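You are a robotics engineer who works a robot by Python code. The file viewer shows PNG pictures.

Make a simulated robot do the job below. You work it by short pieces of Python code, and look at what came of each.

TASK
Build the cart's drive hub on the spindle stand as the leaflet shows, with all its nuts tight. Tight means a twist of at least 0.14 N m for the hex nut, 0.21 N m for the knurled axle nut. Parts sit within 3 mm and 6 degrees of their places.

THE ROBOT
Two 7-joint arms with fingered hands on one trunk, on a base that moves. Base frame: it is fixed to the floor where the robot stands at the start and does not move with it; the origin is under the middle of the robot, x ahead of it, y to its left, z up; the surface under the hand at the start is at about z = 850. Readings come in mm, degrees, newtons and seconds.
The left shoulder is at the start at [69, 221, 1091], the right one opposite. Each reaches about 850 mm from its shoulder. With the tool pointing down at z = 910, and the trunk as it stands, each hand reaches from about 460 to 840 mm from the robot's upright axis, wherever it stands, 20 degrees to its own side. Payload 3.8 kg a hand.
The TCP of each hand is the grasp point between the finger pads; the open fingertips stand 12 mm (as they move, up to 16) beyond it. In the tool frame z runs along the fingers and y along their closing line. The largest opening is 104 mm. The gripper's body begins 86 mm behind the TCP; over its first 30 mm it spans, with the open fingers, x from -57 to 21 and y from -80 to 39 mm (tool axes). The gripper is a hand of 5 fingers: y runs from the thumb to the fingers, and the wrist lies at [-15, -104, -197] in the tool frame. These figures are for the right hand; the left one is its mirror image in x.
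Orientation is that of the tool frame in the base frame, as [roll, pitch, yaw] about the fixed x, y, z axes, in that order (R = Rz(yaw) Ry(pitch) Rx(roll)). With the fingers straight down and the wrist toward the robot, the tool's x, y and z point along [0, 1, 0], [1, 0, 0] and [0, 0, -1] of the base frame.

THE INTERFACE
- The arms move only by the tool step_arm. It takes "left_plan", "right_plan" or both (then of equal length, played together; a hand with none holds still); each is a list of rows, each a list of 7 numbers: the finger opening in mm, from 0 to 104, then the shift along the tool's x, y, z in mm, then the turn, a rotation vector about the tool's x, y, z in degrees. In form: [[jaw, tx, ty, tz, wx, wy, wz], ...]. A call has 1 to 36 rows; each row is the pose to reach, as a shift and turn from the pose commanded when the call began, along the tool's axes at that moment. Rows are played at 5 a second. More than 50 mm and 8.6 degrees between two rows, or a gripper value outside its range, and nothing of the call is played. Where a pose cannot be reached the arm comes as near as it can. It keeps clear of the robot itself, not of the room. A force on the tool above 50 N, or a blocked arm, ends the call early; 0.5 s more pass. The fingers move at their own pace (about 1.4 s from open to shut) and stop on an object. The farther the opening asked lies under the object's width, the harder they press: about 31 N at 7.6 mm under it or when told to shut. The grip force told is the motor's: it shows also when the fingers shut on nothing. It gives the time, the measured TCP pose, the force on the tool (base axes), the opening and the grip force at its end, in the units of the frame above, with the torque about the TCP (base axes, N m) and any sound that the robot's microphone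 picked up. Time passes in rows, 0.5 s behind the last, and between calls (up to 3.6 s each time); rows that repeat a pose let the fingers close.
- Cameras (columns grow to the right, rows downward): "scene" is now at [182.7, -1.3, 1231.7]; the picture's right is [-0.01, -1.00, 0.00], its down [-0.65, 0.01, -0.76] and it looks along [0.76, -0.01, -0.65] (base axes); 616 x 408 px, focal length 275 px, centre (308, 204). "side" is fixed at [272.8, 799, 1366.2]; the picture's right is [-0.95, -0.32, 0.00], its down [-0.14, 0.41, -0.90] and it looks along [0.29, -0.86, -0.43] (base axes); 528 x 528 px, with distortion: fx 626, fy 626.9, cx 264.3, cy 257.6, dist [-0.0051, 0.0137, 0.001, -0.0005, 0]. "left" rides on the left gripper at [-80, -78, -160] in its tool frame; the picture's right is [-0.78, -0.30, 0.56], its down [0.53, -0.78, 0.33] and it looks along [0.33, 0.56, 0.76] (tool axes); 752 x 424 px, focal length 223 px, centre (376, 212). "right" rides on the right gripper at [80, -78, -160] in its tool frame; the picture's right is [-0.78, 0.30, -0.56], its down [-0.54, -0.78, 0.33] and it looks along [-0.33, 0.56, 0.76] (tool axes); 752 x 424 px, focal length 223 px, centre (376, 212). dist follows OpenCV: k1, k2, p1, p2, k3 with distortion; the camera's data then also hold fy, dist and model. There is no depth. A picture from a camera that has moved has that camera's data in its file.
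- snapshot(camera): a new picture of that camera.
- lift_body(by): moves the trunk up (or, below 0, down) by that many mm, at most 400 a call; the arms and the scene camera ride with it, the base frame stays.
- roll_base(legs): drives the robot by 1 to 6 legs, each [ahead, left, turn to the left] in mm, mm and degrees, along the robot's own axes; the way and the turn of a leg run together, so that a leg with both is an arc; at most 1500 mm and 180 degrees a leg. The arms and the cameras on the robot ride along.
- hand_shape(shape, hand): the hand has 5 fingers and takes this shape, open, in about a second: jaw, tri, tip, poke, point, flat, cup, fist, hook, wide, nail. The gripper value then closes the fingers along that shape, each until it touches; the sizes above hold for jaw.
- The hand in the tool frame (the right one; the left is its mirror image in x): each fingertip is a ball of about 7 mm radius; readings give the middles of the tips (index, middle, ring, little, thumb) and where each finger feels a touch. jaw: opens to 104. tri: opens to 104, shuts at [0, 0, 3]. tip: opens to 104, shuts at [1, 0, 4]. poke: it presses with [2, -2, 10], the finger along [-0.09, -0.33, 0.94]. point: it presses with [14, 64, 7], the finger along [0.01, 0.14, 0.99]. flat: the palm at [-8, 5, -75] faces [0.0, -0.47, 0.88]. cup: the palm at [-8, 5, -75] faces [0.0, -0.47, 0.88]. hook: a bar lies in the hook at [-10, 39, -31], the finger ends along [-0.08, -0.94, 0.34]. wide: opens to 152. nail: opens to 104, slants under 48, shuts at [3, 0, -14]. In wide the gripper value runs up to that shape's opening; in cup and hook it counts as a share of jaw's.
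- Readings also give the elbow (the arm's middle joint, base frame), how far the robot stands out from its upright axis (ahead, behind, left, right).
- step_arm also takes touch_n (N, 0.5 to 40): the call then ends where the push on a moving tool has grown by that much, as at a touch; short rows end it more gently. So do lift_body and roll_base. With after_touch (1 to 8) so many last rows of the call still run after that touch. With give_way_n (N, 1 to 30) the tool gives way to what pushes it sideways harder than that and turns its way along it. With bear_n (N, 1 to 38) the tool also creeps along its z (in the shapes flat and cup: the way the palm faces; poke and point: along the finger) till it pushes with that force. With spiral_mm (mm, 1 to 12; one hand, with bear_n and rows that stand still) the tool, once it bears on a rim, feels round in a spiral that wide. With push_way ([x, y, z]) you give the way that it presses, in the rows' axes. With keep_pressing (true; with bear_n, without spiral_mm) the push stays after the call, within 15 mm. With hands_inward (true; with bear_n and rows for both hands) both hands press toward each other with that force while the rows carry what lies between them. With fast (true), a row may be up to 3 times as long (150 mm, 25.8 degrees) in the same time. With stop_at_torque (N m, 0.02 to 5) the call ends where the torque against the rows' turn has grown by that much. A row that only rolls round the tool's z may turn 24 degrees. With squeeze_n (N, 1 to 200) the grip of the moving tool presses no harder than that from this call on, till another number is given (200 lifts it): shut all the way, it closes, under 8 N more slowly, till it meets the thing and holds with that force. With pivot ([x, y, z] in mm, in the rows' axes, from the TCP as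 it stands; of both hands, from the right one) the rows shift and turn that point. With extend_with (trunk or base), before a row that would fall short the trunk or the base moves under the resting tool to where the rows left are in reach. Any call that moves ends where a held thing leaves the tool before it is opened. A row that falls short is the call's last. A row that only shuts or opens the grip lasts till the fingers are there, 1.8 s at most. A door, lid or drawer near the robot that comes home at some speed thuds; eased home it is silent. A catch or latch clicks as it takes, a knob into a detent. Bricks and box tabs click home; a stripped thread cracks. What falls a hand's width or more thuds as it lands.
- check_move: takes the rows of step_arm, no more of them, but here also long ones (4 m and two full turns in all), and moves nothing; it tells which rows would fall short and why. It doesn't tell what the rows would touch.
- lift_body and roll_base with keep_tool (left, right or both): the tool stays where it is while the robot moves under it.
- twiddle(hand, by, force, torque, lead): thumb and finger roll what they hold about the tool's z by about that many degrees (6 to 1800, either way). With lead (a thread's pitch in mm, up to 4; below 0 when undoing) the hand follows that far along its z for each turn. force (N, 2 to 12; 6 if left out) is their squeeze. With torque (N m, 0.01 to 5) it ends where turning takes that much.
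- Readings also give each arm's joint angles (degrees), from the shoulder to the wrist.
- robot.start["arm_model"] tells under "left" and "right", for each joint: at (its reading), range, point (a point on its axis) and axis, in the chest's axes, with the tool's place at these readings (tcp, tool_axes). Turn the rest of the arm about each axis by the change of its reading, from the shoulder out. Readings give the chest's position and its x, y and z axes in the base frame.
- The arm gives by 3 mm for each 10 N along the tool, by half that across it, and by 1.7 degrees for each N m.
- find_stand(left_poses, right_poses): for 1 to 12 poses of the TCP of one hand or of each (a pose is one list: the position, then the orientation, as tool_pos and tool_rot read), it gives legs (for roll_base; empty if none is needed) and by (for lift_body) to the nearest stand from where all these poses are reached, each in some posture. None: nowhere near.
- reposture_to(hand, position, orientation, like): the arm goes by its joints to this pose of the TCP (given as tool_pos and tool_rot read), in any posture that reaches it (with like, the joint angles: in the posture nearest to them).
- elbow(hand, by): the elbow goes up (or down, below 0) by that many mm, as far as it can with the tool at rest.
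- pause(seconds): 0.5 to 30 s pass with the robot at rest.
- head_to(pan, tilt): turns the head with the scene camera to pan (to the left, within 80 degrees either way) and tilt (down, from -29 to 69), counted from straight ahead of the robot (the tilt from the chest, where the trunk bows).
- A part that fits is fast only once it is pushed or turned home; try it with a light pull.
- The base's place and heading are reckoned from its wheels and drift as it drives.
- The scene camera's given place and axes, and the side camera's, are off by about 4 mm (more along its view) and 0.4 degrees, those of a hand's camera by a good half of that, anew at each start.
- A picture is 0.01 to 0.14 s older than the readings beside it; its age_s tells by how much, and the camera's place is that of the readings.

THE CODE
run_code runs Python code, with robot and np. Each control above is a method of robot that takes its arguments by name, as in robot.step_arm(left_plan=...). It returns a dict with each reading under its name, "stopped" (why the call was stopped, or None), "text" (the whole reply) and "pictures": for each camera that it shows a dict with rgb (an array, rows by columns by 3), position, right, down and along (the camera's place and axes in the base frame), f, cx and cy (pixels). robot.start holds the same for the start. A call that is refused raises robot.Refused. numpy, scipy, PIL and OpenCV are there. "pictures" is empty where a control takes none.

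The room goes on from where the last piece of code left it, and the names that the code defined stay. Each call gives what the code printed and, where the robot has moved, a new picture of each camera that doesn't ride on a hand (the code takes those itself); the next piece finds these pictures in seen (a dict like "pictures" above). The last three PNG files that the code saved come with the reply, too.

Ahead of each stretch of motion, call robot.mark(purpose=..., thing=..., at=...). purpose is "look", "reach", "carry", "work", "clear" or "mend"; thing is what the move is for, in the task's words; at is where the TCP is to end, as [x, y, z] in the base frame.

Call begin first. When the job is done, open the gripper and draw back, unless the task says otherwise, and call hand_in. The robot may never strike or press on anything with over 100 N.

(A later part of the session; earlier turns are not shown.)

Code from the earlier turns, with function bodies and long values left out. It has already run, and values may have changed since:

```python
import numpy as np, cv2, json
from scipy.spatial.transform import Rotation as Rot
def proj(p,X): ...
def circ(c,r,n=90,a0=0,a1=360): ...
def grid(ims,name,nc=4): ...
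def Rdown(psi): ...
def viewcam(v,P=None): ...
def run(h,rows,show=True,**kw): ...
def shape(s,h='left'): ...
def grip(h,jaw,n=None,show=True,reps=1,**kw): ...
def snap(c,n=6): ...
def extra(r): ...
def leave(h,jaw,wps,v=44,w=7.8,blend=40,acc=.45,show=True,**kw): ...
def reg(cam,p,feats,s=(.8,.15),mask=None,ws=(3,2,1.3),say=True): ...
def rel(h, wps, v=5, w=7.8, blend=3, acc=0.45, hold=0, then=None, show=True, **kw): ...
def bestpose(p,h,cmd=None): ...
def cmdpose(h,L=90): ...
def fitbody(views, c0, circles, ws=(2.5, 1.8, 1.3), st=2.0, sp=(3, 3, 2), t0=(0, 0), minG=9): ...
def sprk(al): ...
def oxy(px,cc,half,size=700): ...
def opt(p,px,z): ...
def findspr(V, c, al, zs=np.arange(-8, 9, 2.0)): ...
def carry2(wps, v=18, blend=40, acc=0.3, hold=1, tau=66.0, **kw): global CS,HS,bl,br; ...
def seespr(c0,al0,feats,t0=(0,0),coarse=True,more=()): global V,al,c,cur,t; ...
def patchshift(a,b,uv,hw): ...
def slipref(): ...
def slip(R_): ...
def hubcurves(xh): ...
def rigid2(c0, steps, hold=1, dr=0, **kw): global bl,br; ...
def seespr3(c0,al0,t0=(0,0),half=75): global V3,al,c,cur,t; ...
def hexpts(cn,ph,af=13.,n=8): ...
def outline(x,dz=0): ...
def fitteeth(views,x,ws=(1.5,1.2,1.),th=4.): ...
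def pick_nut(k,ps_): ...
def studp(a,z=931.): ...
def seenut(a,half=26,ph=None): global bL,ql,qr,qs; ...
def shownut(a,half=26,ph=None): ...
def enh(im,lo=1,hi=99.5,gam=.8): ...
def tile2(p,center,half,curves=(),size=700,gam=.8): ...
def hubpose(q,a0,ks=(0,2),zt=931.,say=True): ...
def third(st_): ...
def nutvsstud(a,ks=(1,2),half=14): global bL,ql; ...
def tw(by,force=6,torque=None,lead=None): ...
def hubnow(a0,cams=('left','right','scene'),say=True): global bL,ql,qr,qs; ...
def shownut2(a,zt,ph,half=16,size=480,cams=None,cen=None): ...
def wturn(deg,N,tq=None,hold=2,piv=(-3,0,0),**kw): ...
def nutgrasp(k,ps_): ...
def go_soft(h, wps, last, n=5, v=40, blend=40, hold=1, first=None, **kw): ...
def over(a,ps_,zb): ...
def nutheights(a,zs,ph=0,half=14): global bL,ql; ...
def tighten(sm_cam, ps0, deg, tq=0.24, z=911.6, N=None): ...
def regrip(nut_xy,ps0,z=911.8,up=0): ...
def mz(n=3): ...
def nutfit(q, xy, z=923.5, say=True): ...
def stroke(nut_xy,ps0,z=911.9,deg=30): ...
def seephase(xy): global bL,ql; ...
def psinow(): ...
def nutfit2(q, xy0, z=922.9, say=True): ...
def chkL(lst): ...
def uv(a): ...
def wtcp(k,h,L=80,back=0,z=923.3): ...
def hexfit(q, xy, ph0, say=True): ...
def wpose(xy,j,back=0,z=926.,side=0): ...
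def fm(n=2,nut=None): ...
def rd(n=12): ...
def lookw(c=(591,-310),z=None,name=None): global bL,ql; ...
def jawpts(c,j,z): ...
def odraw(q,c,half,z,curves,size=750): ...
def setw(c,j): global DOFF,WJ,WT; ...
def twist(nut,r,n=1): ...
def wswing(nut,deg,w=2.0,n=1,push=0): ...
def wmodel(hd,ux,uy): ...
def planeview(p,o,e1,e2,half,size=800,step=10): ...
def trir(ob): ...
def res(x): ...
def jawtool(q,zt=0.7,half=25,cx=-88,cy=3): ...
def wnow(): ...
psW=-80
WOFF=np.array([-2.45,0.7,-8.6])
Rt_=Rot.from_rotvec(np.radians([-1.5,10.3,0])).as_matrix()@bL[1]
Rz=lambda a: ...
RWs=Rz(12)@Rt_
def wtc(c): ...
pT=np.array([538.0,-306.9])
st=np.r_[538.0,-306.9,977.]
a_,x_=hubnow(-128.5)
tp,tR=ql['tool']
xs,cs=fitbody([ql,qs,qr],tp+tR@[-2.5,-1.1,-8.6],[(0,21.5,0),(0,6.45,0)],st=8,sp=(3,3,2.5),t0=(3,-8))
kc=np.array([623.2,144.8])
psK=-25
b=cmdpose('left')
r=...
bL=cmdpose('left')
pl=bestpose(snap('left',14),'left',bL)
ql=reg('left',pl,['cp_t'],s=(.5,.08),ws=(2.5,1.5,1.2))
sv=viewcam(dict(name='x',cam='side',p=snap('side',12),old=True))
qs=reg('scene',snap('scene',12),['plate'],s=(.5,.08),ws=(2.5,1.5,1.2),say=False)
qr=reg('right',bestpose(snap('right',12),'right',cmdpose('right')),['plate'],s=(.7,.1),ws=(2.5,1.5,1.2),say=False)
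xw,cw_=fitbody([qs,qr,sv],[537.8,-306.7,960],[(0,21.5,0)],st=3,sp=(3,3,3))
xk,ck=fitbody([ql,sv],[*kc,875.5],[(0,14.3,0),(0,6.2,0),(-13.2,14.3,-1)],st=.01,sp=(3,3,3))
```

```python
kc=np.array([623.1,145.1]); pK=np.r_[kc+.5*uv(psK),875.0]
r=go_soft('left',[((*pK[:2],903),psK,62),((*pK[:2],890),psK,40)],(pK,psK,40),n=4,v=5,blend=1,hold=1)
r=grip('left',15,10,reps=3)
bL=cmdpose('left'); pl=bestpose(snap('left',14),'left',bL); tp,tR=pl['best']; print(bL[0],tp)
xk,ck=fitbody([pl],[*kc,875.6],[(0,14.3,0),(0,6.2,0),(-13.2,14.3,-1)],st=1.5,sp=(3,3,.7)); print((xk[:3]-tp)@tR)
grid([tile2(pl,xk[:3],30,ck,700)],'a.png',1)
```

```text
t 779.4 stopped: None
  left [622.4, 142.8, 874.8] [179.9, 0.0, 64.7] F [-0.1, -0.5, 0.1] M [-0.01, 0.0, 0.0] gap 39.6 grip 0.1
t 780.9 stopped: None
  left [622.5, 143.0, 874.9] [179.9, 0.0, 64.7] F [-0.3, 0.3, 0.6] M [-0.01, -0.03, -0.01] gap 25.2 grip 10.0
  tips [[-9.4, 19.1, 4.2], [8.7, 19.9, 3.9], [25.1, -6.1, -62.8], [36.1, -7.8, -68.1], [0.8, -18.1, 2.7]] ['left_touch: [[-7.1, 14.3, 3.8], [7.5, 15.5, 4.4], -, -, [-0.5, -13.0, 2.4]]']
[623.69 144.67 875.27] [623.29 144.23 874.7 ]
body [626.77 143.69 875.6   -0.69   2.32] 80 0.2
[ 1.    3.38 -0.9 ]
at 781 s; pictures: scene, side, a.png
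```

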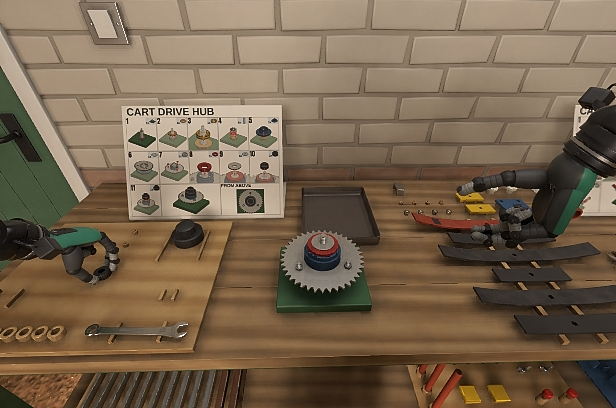

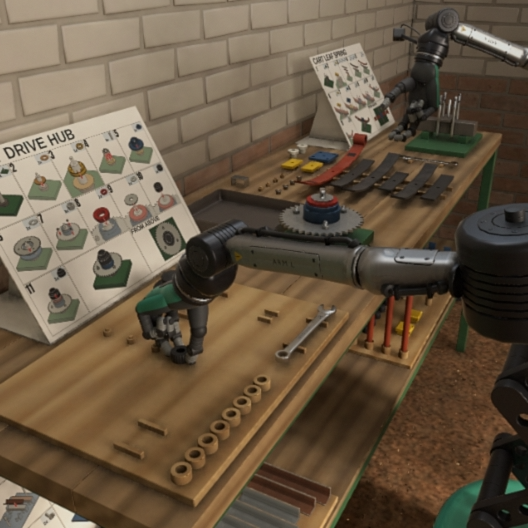

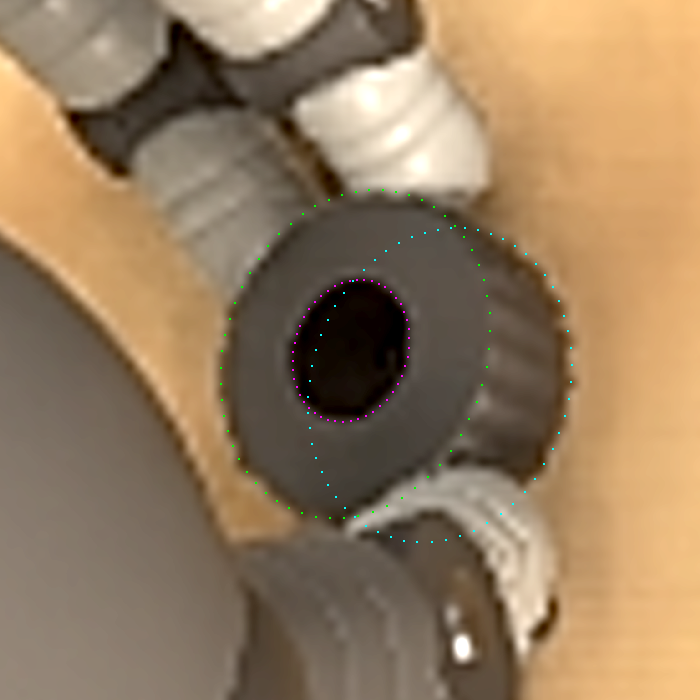

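```python
KOFF=np.array([.5,2.6,-.8]); ps0=25
def ktc(c,ps): return np.array(c,float)-Rdown(ps)@KOFF
pT=np.array([537.7,-306.8])
robot.mark(purpose='carry',thing='knurled axle nut onto the stud',at=[float(v) for v in ktc([*pT,988],ps0)])
r=go_soft('left',[((*pK[:2],915),psK,15),((600,20,995),-12,15),(ktc([*(pT+[4,25]),1014],ps0),ps0,15),(ktc([*pT,1006],ps0),ps0,15)],(ktc([*pT,994.5],ps0),ps0,15),n=3,v=40,blend=30,hold=2)
print(r['left_fingertips'],r.get('left_touch'),r['left_joint angles'])
a_,x_=hubnow(-128.5); tp,tR=ql['tool']; print(a_,bL[0],tp)
xk,ck=fitbody([ql],tp+tR@KOFF,[(0,14.3,0),(0,6.2,0),(-13.2,14.3,-1)],st=1.5,sp=(3,3,.5)); print((xk[:3]-tp)@tR)
xw,cw_=fitbody([ql],[537.7,-306.7,960.],[(0,21.5,0)],st=.01,sp=(3,3,.05))
st=np.r_[xw[:2],977.]
grid([tile2(q,xk[:3]-[0,0,15],35,ck+cw_+[circ(st,5,20)],750) for q in (ql,qs,qr)],'a.png',2)
```

```text
t 785.2 stopped: None
  left [535.0, -309.0, 993.1] [179.9, -0.1, 114.9] F [-0.5, -0.7, 0.3] M [0.01, -0.03, -0.02] gap 25.8 grip 9.8
[[-8.9, 18.5, 3.4], [8.7, 19.9, 3.9], [24.8, -5.2, -64.6], [36.5, -6.3, -69.8], [0.8, -18.1, 2.7]] [[-7.5, 13.5, 2.2], [6.0, 16.4, 3.3], None, None, [0.5, -12.9, 2.2]] [99.9, 7.1, -89.9, 86.0, 58.4, -104.8, 109.1]
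teeth [ 539.41 -306.99  917.53    0.29    0.28 -155.86] 1427 0.22
-128.15719724028725 [ 534.95 -308.2   993.24] [ 534.96 -309.57  992.9 ]
body [ 536.89 -307.29  993.86   -2.5     1.71] 77 0.2
[ 1.25  2.71 -0.96]
body [ 539.   -307.24  960.      0.     -0.  ] 46 0.25
at 785 s; pictures: scene, side, a.png
```

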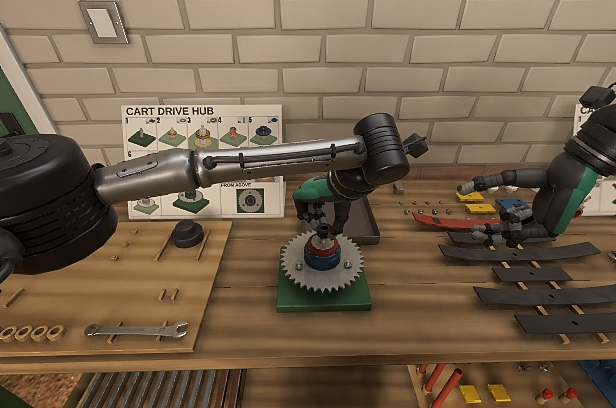

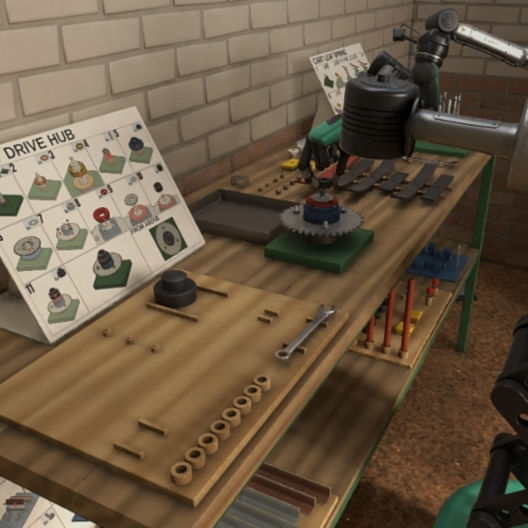

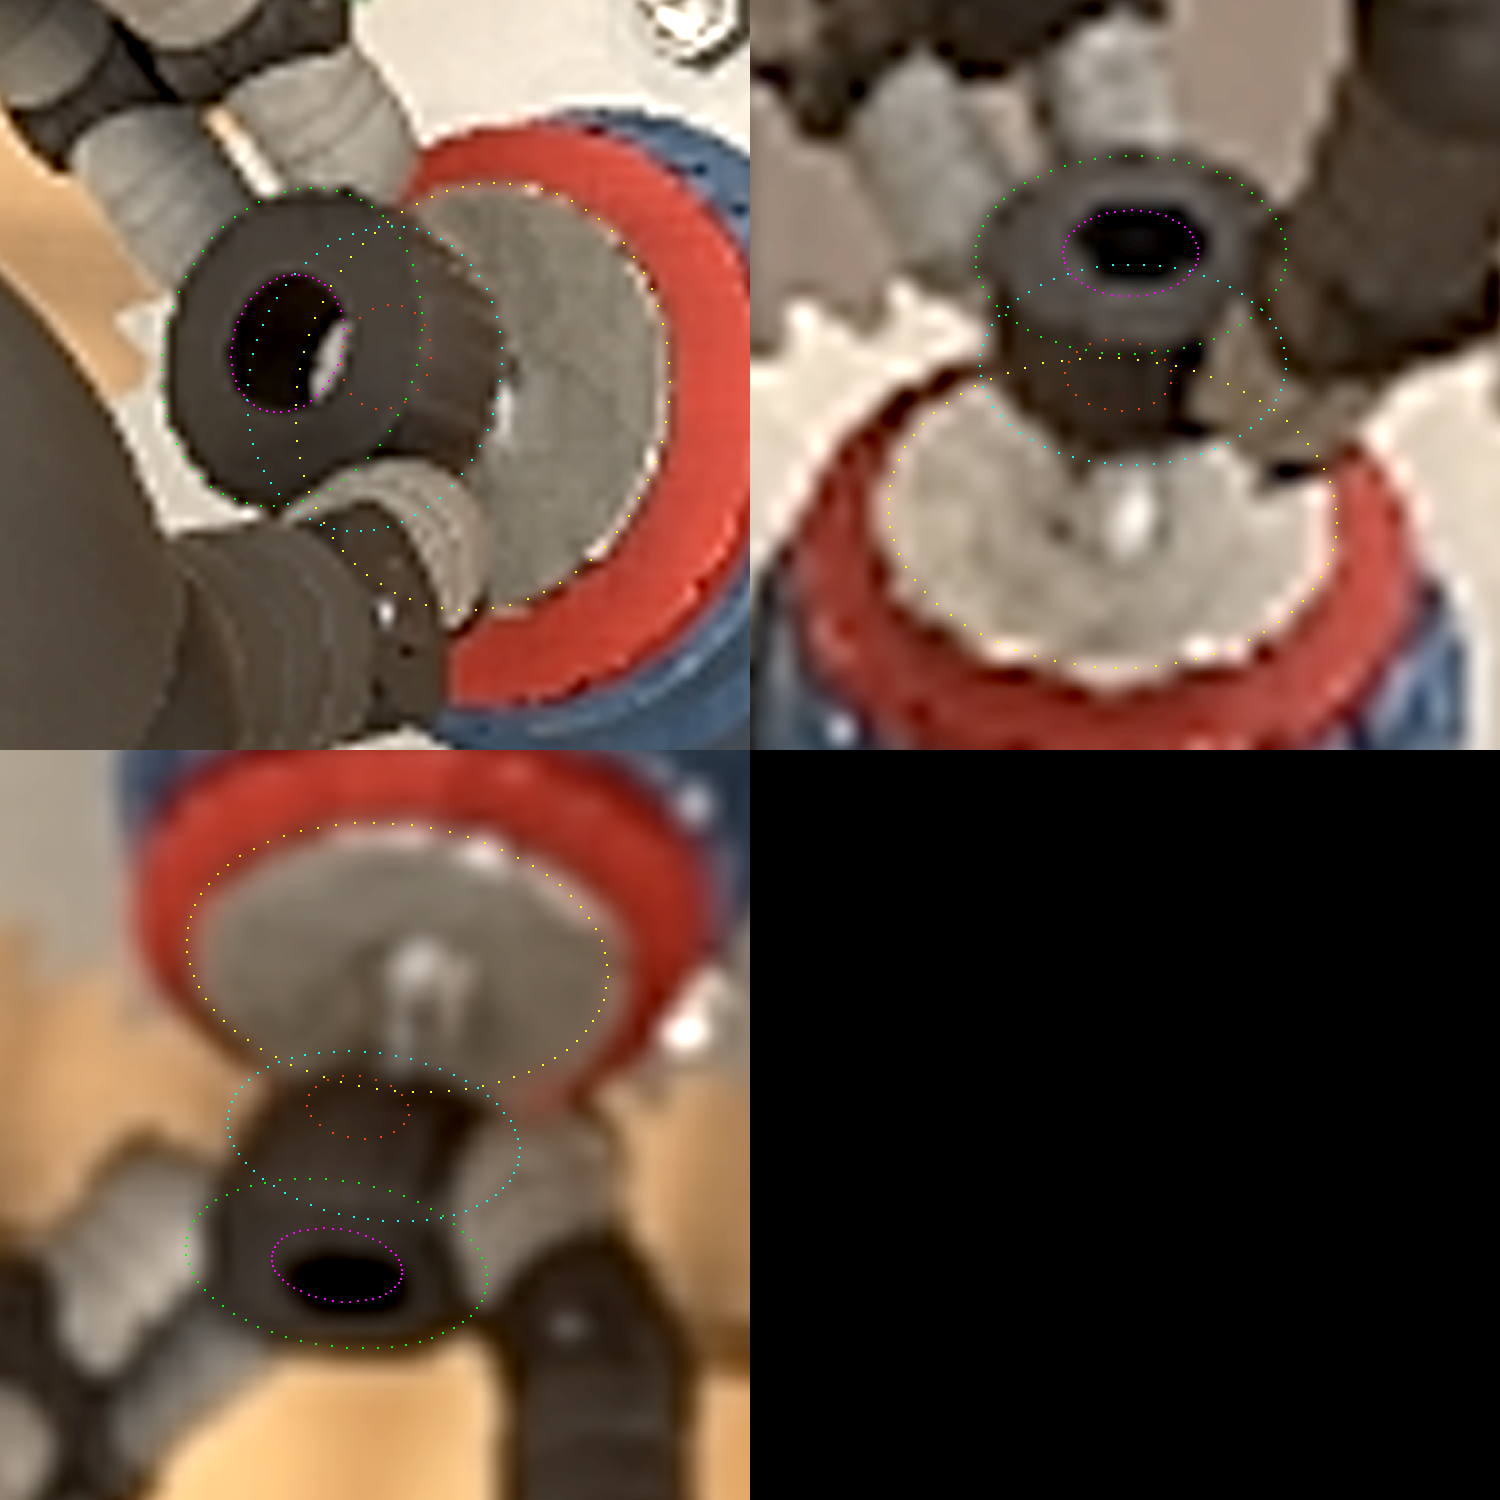

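```python
sv=viewcam(dict(name='x',cam='side',p=snap('side',12),old=True))
xw,cw_=fitbody([ql,qs,qr,sv],[538,-306.9,960.],[(0,21.3,0)],st=.01,sp=(3,3,3))
xh,ch=fitbody([ql,qs,qr,sv],[537,-307.2,994.5],[(0,6.2,0)],st=.01,sp=(3,3,3))
def holec(q,c,r):
    # centroid of the dark hole
    u=proj(q,c); rr=np.linalg.norm(proj(q,circ(c,r))-u,axis=1).max()*1.35; g=q['rgb'].astype(float).mean(-1)
    Y,X=np.mgrid[:g.shape[0],:g.shape[1]]; m=np.hypot(X+.5-u[0],Y+.5-u[1])<rr; lo=g[m].min(); hi=np.percentile(g[m],80); w=np.clip((hi*.75+lo*.25-g)/(hi*.75+lo*.25-lo),0,1)*m
    return np.array([(w*(X+.5)).sum(),(w*(Y+.5)).sum()])/w.sum()
X=trir([(q,holec(q,xh[:3],6.2)) for q in (qs,qr,sv)]+[(ql,proj(ql,xk[:3]))])
grid([tile2(q,xk[:3]-[0,0,15],32,ch+cw_+[circ(X,6.2,20)],600) for q in (ql,qs,qr,sv)],'a.png',2)
```

```text
body [ 538.78 -306.97  959.36   -0.     -0.  ] 120 0.43
body [ 536.35 -308.44  995.7    -0.      0.  ] 59 0.22
[ 536.  -307.5  994.8] [[-0.3, 0.5], [-0.4, -0.7], [-0.1, -0.8], [-0.4, 0.7]]
at 785 s; pictures: a.png
```

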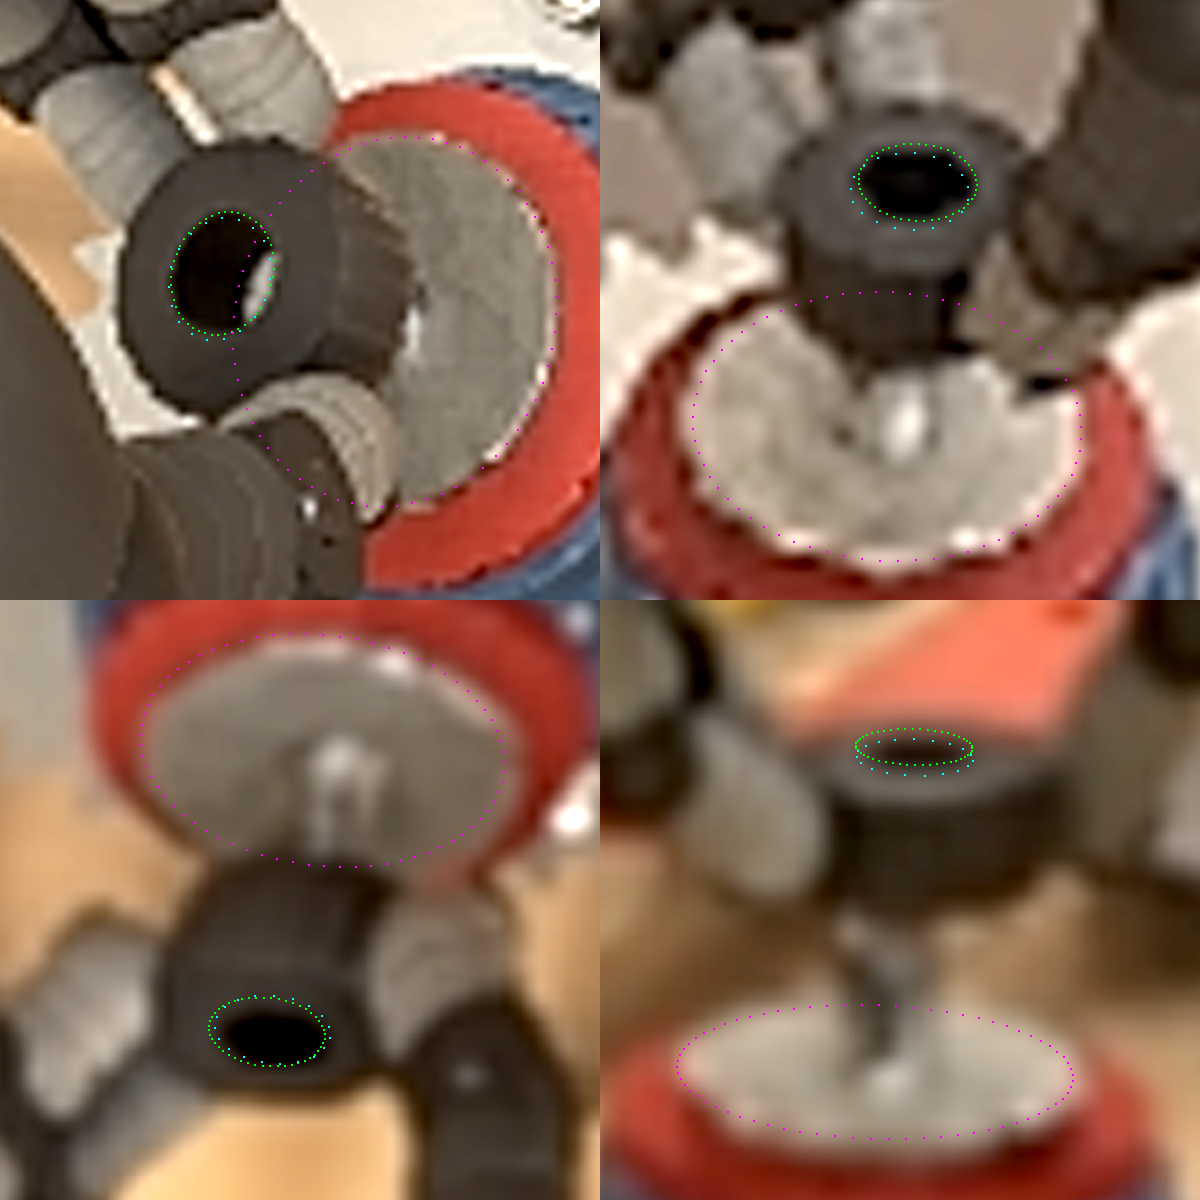

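```python
r=rel('left',[((2.1,1.2,-1.5),0,15),((2.1,1.2,-12),0,15)],v=1.6,blend=.5,hold=0,touch_n=2.5)
print(r['left_fingertips'],r.get('left_touch'))
a_,x_=hubnow(-128.5); tp,tR=ql['tool']; print(a_,bL[0],tp); sv=viewcam(dict(name='x',cam='side',p=snap('side',12),old=True))
xk,ck=fitbody([ql],tp+tR@[1.2,2.7,-1],[(0,14.3,0),(0,6.2,0),(-13.2,14.3,-1)],st=2.5,sp=(3,3,.5)); print((xk[:3]-tp)@tR)
grid([tile2(q,xk[:3]-[0,0,12],32,ck+cw_,600) for q in (ql,qs,qr,sv)],'a.png',2)
```

```text
t 787.6 stopped: None
  left [537.1, -307.6, 981.9] [179.9, -0.1, 114.9] F [0.0, -0.1, -0.1] M [-0.03, -0.01, 0.03] gap 26.5 grip 9.8
[[-9.4, 17.5, 3.4], [8.8, 19.2, 2.7], [24.8, -4.4, -65.4], [37.3, -5.0, -71.1], [-1.1, -19.5, 2.7]] [[-7.8, 14.4, 2.9], [7.2, 15.1, 3.1], None, None, [0.2, -12.4, 1.9]]
teeth [ 538.55 -307.08  918.16   -0.05    0.28 -156.06] 1389 0.25
-128.36139545339563 [ 537.21 -307.14  981.29] [ 536.52 -307.72  981.72]
body [ 538.33 -306.42  983.08    0.76    2.1 ] 80 0.29
[ 0.42  2.2  -1.36]
at 788 s; pictures: scene, side, a.png
```

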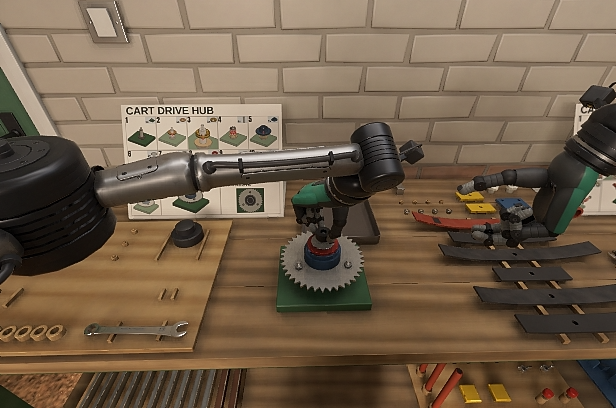

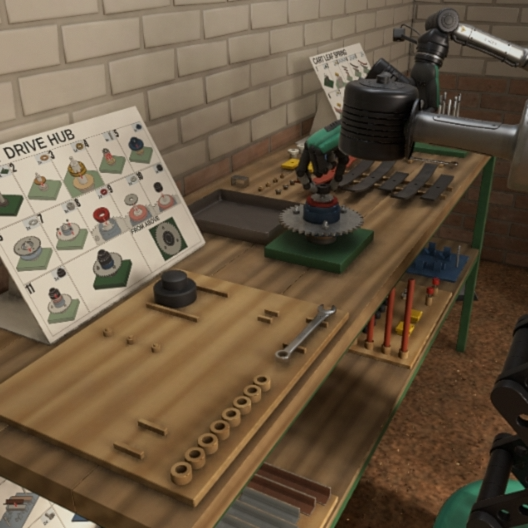

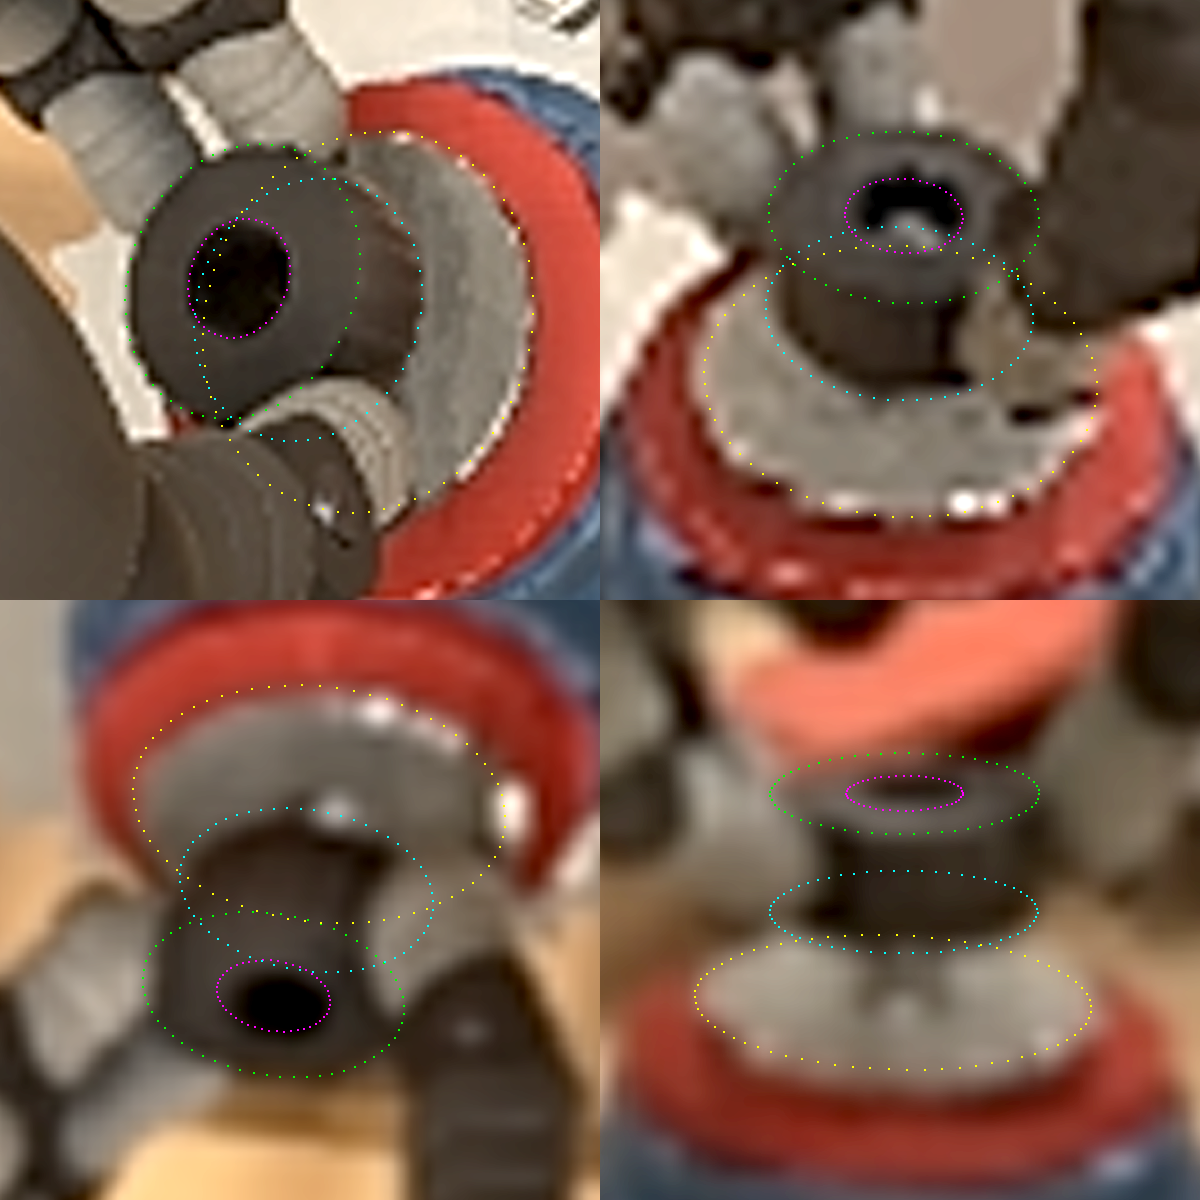

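```python
r=rel('left',[((0,0,-9),0,15)],v=1.6,blend=.5,hold=0,touch_n=2.5)
print(r['left_fingertips'],r.get('left_touch'))
bL=cmdpose('left'); print(bL[0])
```

```text
t 789.2 stopped: stopped in row 6 (left hand): the force on the tool changed by as much as was asked; the commanded pose now lies on the row's line, as far along as the tool got
  left [537.0, -307.3, 978.8] [179.9, -0.1, 114.9] F [-0.3, -1.8, -0.7] M [0.0, -0.01, 0.02] gap 26.4 grip 9.9
  >> stopped in row 6 (left hand): the force on the tool changed by as much as was asked; the commanded pose now lies on the row's line, as far along as the tool got
[[-9.4, 17.5, 3.4], [8.8, 19.2, 2.7], [24.8, -4.4, -65.4], [37.3, -5.0, -71.1], [-0.1, -18.8, 2.4]] [[-7.5, 13.9, 3.4], [6.1, 15.4, 2.5], None, None, [-0.4, -13.6, 2.8]]
[ 537.14 -307.12  978.8 ]
at 789 s; pictures: scene, side
```

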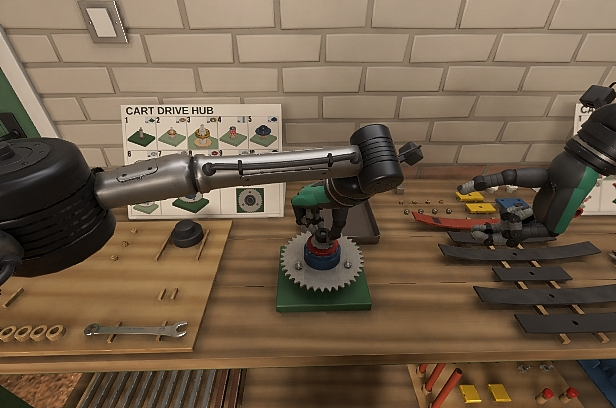

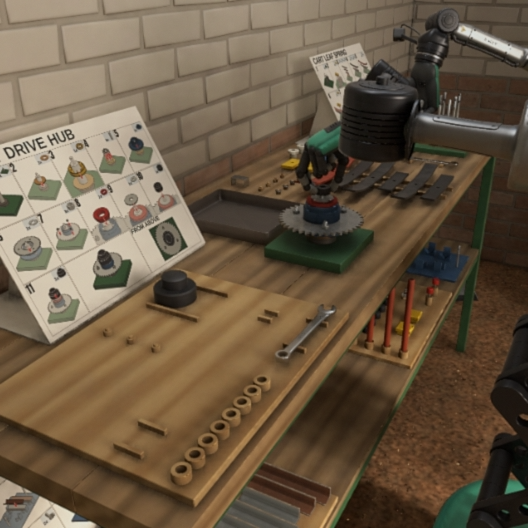

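```python
def ease(deg,w):
    n=int(np.ceil(abs(deg)/w))+1; v=np.r_[.5,np.ones(n-2),.5]; return np.cumsum(v)/v.sum()*deg
robot.mark(purpose='work',thing='knurled axle nut (screw it down)',at=[537.5,-306.5,971.5])
rows=[[15,0,0,0,0,0,float(a)] for a in ease(105,8.2)]; rows=[[15,0,0,0,0,0,0]]+rows+[rows[-1]]
print(robot.check_move(left_plan=rows)['text'][:200])
r=run('left',rows,bear_n=2.5,pivot=[.3,2.2,0],stop_at_torque=.15); extra(r); print(r['left_fingertips'],r.get('left_touch'),r['left_joint angles'])
def seek():
    global bL,ql,qs,qr,sv,xk
    bL=cmdpose('left'); ql=reg('left',bestpose(snap('left',12),'left',None),['plate'],s=(.8,.12),ws=(2.5,1.5,1.2),say=False); tp,tR=ql['tool']
    qs=reg('scene',snap('scene',10),['plate'],s=(.5,.08),ws=(2.5,1.5,1.2),say=False); sv=viewcam(dict(name='x',cam='side',p=snap('side',10),old=True))
    qr=reg('right',bestpose(snap('right',10),'right',None),['plate'],s=(.7,.1),ws=(2.5,1.5,1.2),say=False)
    xk,ck=fitbody([ql],[538,-306.8,tp[2]+1.3],[(0,14.3,0),(0,6.2,0),(-13.2,14.3,-1)],st=2.,sp=(.4,.4,3)); print('cmd',bL[0],'tool',tp,'nut in tool',(xk[:3]-tp)@tR)
    grid([tile2(q,np.r_[538,-306.8,968],32,ck,500) for q in (ql,qs,qr,sv)],'a.png',2)
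seek()
```

```text
every row is in reach
left fingertips at the last pose, as now bent (base frame): [[531.0, -326.0, 976.0], [549.0, -324.0, 976.0], [561.0, -299.0, 1044.0], [573.0, -296.0, 1050.0], [534.0, -288.0, 976
t 792.6 stopped: None
  left [536.8, -305.3, 978.6] [-180.0, -0.1, 10.0] F [-2.0, -2.4, 2.9] M [-0.05, -0.01, 0.05] gap 25.9 grip 10.0
[[-9.4, 19.2, 2.6], [8.3, 20.6, 2.9], [24.8, -4.4, -65.4], [37.3, -5.0, -71.1], [-1.1, -18.1, 2.7]] [[-7.0, 14.9, 3.2], [6.5, 16.0, 2.7], None, None, [-0.2, -12.4, 1.9]] [90.7, 28.8, -80.9, 89.2, 91.4, -59.6, -11.6]
body [ 537.67 -307.24  980.66   -0.38    1.15] 83 0.21
cmd [ 538.45 -303.28  977.09] tool [ 537.68 -304.72  978.4 ] nut in tool [-0.44  2.48 -2.25]
at 793 s; pictures: scene, side, a.png
```

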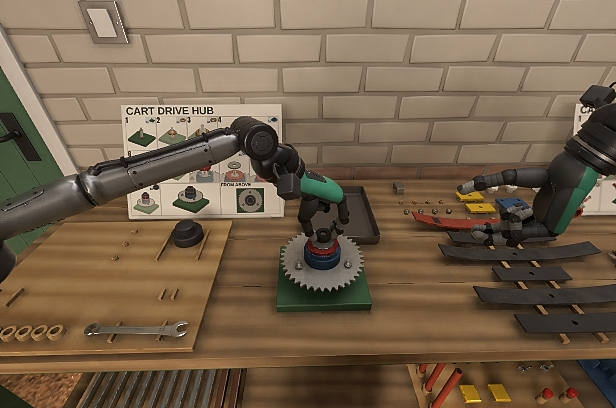

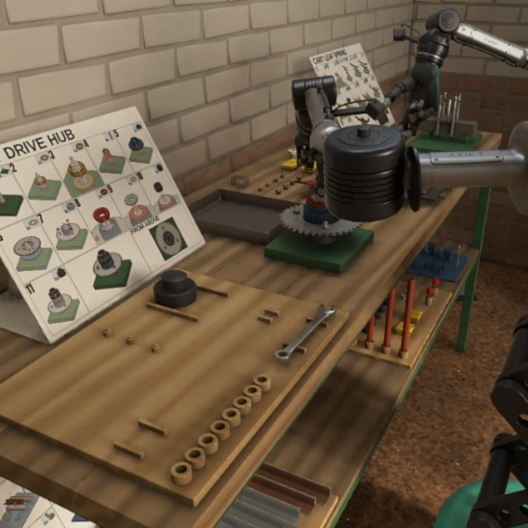

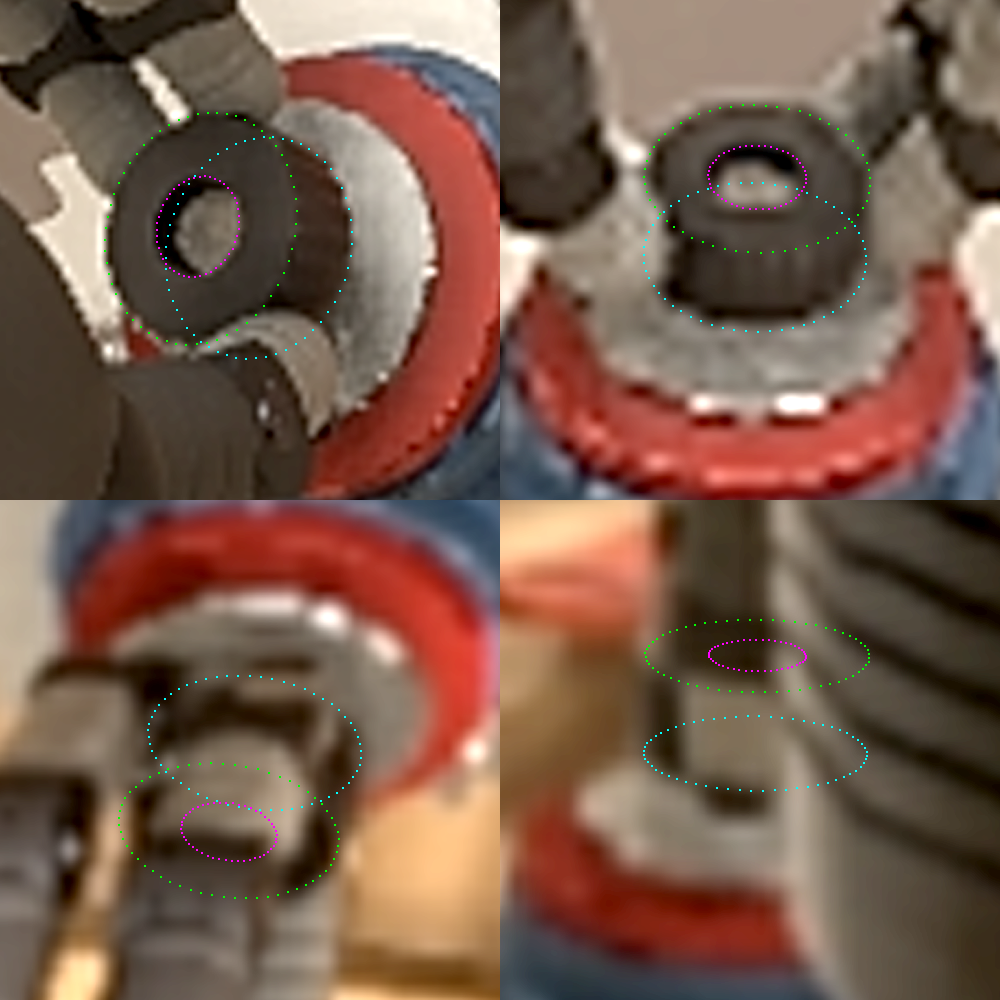

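```python
C0=np.array([538.0,-306.9]); KO=np.array([0,1.8,0.])
def cyc(z,back=None,deg=120,w=11,wb=17,bear=2.5,tq=.12,psa=25,show=True):
    b=cmdpose('left'); ps=np.degrees(np.arctan2(b[1][1,1],b[1][0,1])); back=psa-ps
    sh=b[1].T@(np.r_[C0,z]-(b[0]+b[1]@KO)); sh=[float(v) for v in sh]
    rows=[[44,0,0,0,0,0,0],[44,*sh,0,0,-3.]]+[[44,*sh,0,0,float(-3-a)] for a in ease(back-3,wb)]
    rows[-1][0]=38; rows+=[[15,*sh,0,0,float(-back)]]
    r=run('left',rows,show=False,pivot=KO.tolist(),squeeze_n=10)
    if show: print(' regrip',r['time_s'],r['stopped'],r['left_tool_pos'],r['left_force'],r['left_finger_gap'],r['left_grasp_force'],r.get('left_touch'))
    if r['stopped'] or r['left_finger_gap']<20: return r
    rows=[[15,0,0,0,0,0,float(a)] for a in ease(deg,w)]; rows+=[rows[-1]]
    kw=dict(bear_n=bear) if bear else {}
    r=run('left',rows,show=False,pivot=KO.tolist(),stop_at_torque=tq,**kw); extra(r)
    if show: print(' turned',r['time_s'],r['stopped'],r['left_tool_pos'],r['left_tool_rot'],r['left_force'],r['left_moment'],r['left_finger_gap'])
    return r
try:
    r=cyc(979.5)
except robot.Refused as e: print('refused',e)
seek()
```

```text
regrip 797.1 None [535.7, -307.0, 979.9] [1.4, 0.0, -0.1] 25.0 8.0 [[-6.3, 15.4, 3.7], [5.1, 15.1, 4.0], None, None, [-1.0, -13.5, 1.4]]
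 turned 799.9 None [537.0, -304.5, 978.3] [179.9, -0.4, -5.2] [-3.4, 1.7, 2.2] [-0.02, 0.01, 0.03] 25.4
body [ 538.05 -307.61  979.16   -1.09    2.2 ] 82 0.24
cmd [ 537.97 -305.31  976.82] tool [ 537.15 -305.64  977.82] nut in tool [ 1.08  1.89 -1.33]
at 800 s; pictures: scene, side, a.png
```

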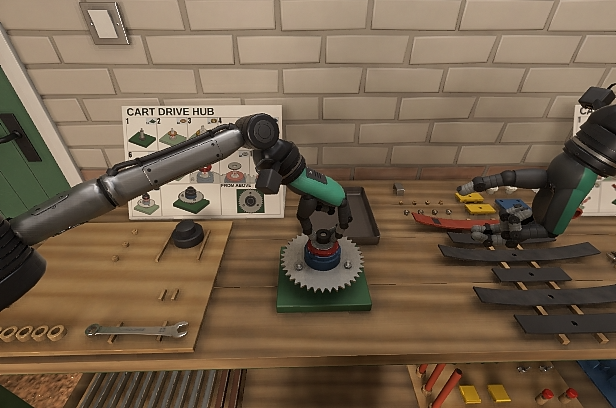

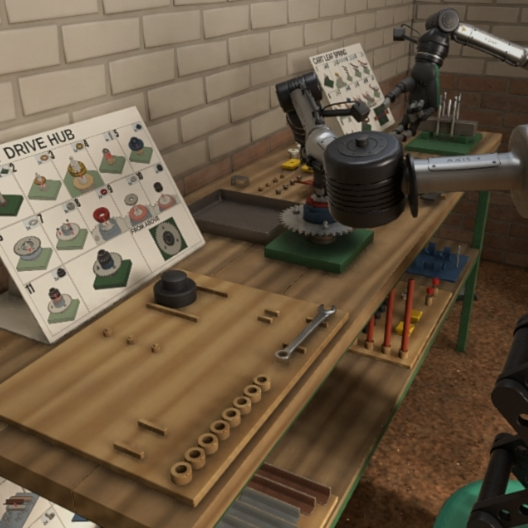

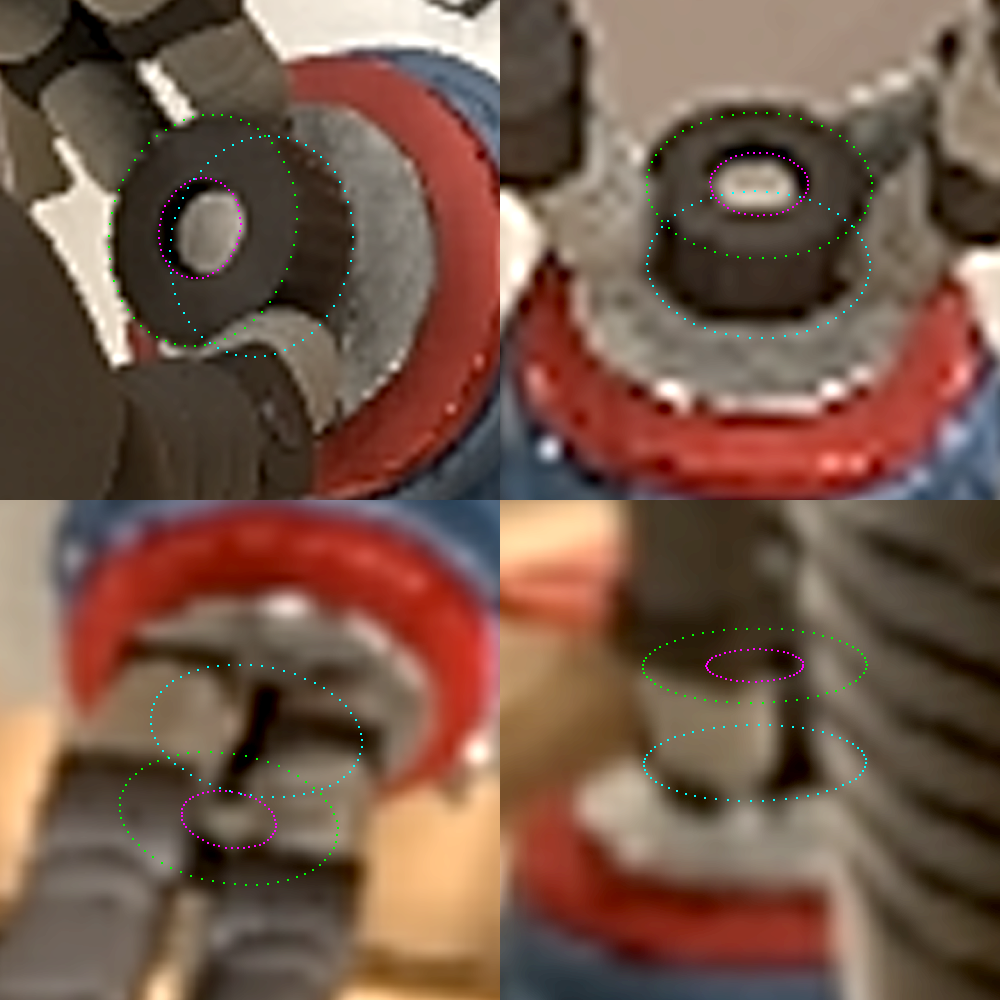

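```python
z=978.6
for i in range(4):
    r=cyc(z)
    if r['stopped']: break
    z=max(972.6,min(z,r['left_tool_pos'][2]+.6)-.3); print(i,z)
seek()
```

```text
regrip 804.4 None [535.9, -306.6, 978.7] [-0.7, -0.4, 0.5] 26.4 9.7 [[-6.0, 14.6, 3.9], [6.4, 16.0, 3.1], None, None, [-1.1, -12.8, 2.1]]
 turned 807.3 None [537.8, -305.2, 977.3] [179.8, -0.2, -4.8] [-1.0, 1.2, 1.9] [-0.03, 0.08, -0.01] 25.9
0 977.6
 regrip 812.0 None [537.2, -308.7, 975.8] [0.4, 0.0, 0.8] 22.0 6.9 [[-5.7, 14.0, 3.3], [6.3, 16.7, 3.9], None, None, [-0.8, -12.8, 3.7]]
 turned 815.0 None [538.3, -304.5, 973.6] [179.7, 0.0, -4.9] [-2.2, 1.8, 2.8] [0.05, 0.0, 0.04] 23.9
1 973.9000000000001
 regrip 820.4 None [536.9, -307.8, 973.7] [-1.1, 1.1, 0.5] 25.7 9.0 [[-6.0, 14.9, 3.0], [5.8, 14.9, 4.8], None, None, [-1.3, -13.5, 1.8]]
 turned 823.3 None [537.6, -304.2, 973.7] [179.8, 0.0, -5.2] [-1.7, 1.4, 2.2] [0.0, 0.07, 0.02] 24.5
2 973.6000000000001
 regrip 827.8 None [535.9, -307.5, 973.6] [0.1, 0.5, -0.2] 26.2 9.1 [[-5.8, 15.0, 3.4], [6.1, 16.6, 3.3], None, None, [-0.2, -11.9, 1.5]]
 turned 830.6 None [537.5, -305.1, 972.9] [179.7, -0.4, -5.1] [-1.1, 0.8, 2.1] [0.06, 0.02, 0.03] 23.2
3 973.2
body [ 536.59 -306.67  976.15  -10.54   -7.58] 62 0.33
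cmd [ 538.   -305.1   971.37] tool [ 537.97 -305.63  972.57] nut in tool [-1.25  1.18 -3.58]
at 831 s; pictures: scene, side, a.png
```

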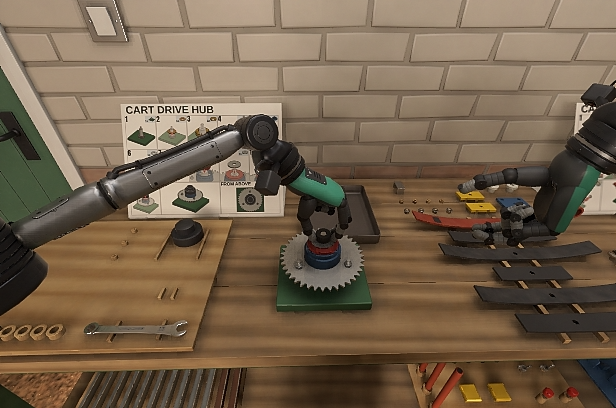

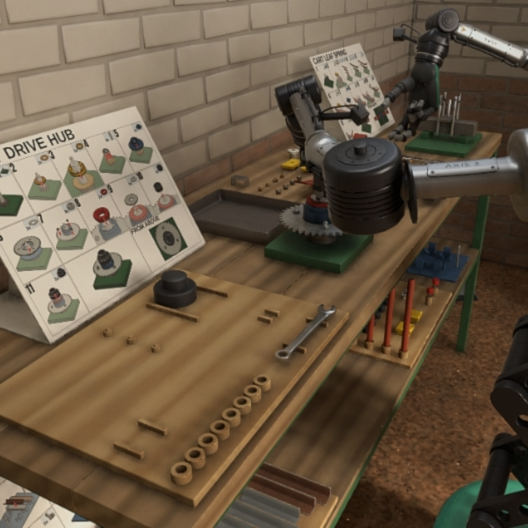

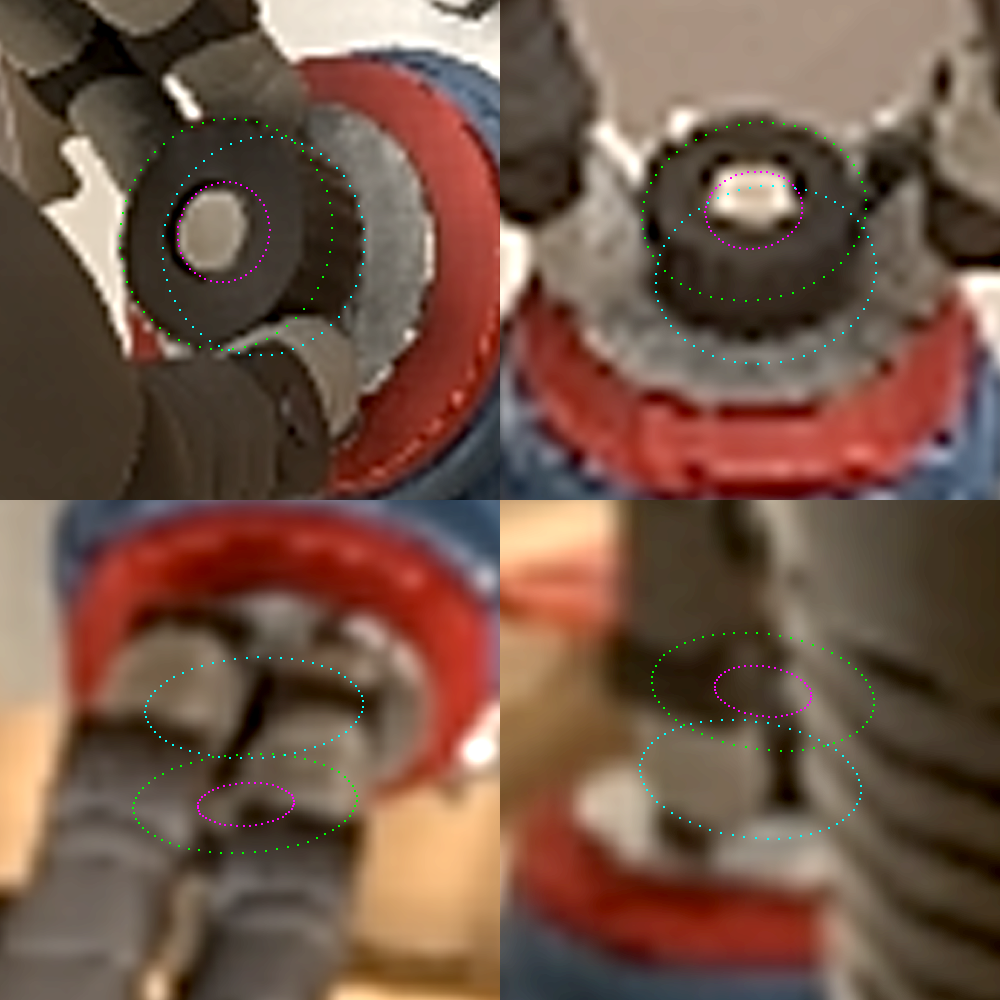

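```python
def seek(z0):
    global bL,ql,qs,qr,sv,xk
    bL=cmdpose('left'); ql=reg('left',bestpose(snap('left',12),'left',None),['plate'],s=(.8,.12),ws=(2.5,1.5,1.2),say=False); tp,tR=ql['tool']
    qs=reg('scene',snap('scene',10),['plate'],s=(.5,.08),ws=(2.5,1.5,1.2),say=False); sv=viewcam(dict(name='x',cam='side',p=snap('side',10),old=True))
    qr=reg('right',bestpose(snap('right',10),'right',None),['plate'],s=(.7,.1),ws=(2.5,1.5,1.2),say=False)
    xk,ck=fitbody([ql],[537.8,-307,z0],[(0,14.3,0),(-13.2,14.3,-1)],st=.01,sp=(.2,.2,3)); print('cmd',bL[0],'tool',tp,'nut in tool',(xk[:3]-tp)@tR)
    grid([tile2(q,np.r_[538,-306.8,968],32,ck+[circ([537.8,-307,977],5,16),circ([537.8,-307,959.7],21.5,40)],500) for q in (ql,qs,qr,sv)],'a.png',2)
for i in range(6):
    r=cyc(973.6,bear=None,w=12)
    if r['stopped'] or r['left_moment'][2]>.1: break
seek(974)
```

```text
regrip 835.1 None [536.8, -307.6, 974.8] [1.5, 0.5, 0.5] 23.5 7.6 [[-5.9, 13.8, 4.5], [6.0, 14.9, 4.1], None, None, [-0.1, -14.1, 2.6]]
 turned 838.1 None [537.7, -305.8, 974.3] [-180.0, -0.1, -4.9] [-2.3, -0.8, 1.2] [0.0, -0.03, -0.01] 22.3
 regrip 843.5 None [535.9, -307.0, 974.7] [-1.1, 2.4, -0.5] 22.4 9.9 [[-6.7, 13.9, 3.4], [6.6, 15.1, 4.4], None, None, [0.2, -12.8, 2.4]]
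 turned 846.1 None [538.9, -305.5, 972.3] [-179.9, -0.1, -5.1] [-0.9, -0.2, -0.4] [0.02, -0.02, 0.03] 22.6
 regrip 851.0 None [535.5, -306.7, 973.4] [0.8, -0.7, 0.6] 25.1 7.1 [[-6.0, 15.4, 3.9], [5.8, 14.9, 3.6], None, None, [0.6, -13.2, 2.6]]
 turned 853.7 None [538.5, -304.7, 974.5] [179.9, 0.0, -5.1] [-1.3, -1.1, -0.4] [0.01, 0.0, 0.02] 24.9
 regrip 858.4 None [536.4, -307.2, 973.8] [0.7, 0.9, 0.4] 25.0 7.1 [[-6.5, 13.9, 4.3], [6.3, 15.5, 4.6], None, None, [-0.1, -13.4, 3.0]]
 turned 861.3 None [537.6, -304.8, 973.1] [179.9, 0.0, -5.0] [-1.8, -1.0, -0.4] [-0.04, 0.01, 0.01] 24.1
 regrip 865.6 None [534.6, -307.3, 972.6] [0.8, -0.2, -1.2] 24.5 9.8 [[-7.3, 15.1, 4.0], [5.8, 15.1, 3.6], None, None, [-0.2, -12.9, 3.6]]
 turned 868.4 None [538.3, -304.1, 972.1] [179.9, -0.1, -4.7] [-2.4, 0.9, 0.3] [-0.02, -0.01, 0.01] 24.8
 regrip 873.1 None [536.8, -307.3, 973.8] [1.2, 0.0, 0.3] 25.7 7.9 [[-7.5, 14.4, 4.6], [7.0, 15.2, 4.2], None, None, [0.7, -14.0, 2.3]]
 turned 875.7 None [537.2, -305.5, 974.0] [179.9, 0.0, -5.0] [-2.5, -0.4, 0.4] [-0.01, 0.0, 0.04] 24.3
body [ 537.21 -307.03  974.15   -0.      0.  ] 59 0.24
cmd [ 538.19 -305.14  973.8 ] tool [ 537.8  -306.23  973.1 ] nut in tool [-0.52  0.86 -1.05]
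at 876 s; pictures: scene, side, a.png
```

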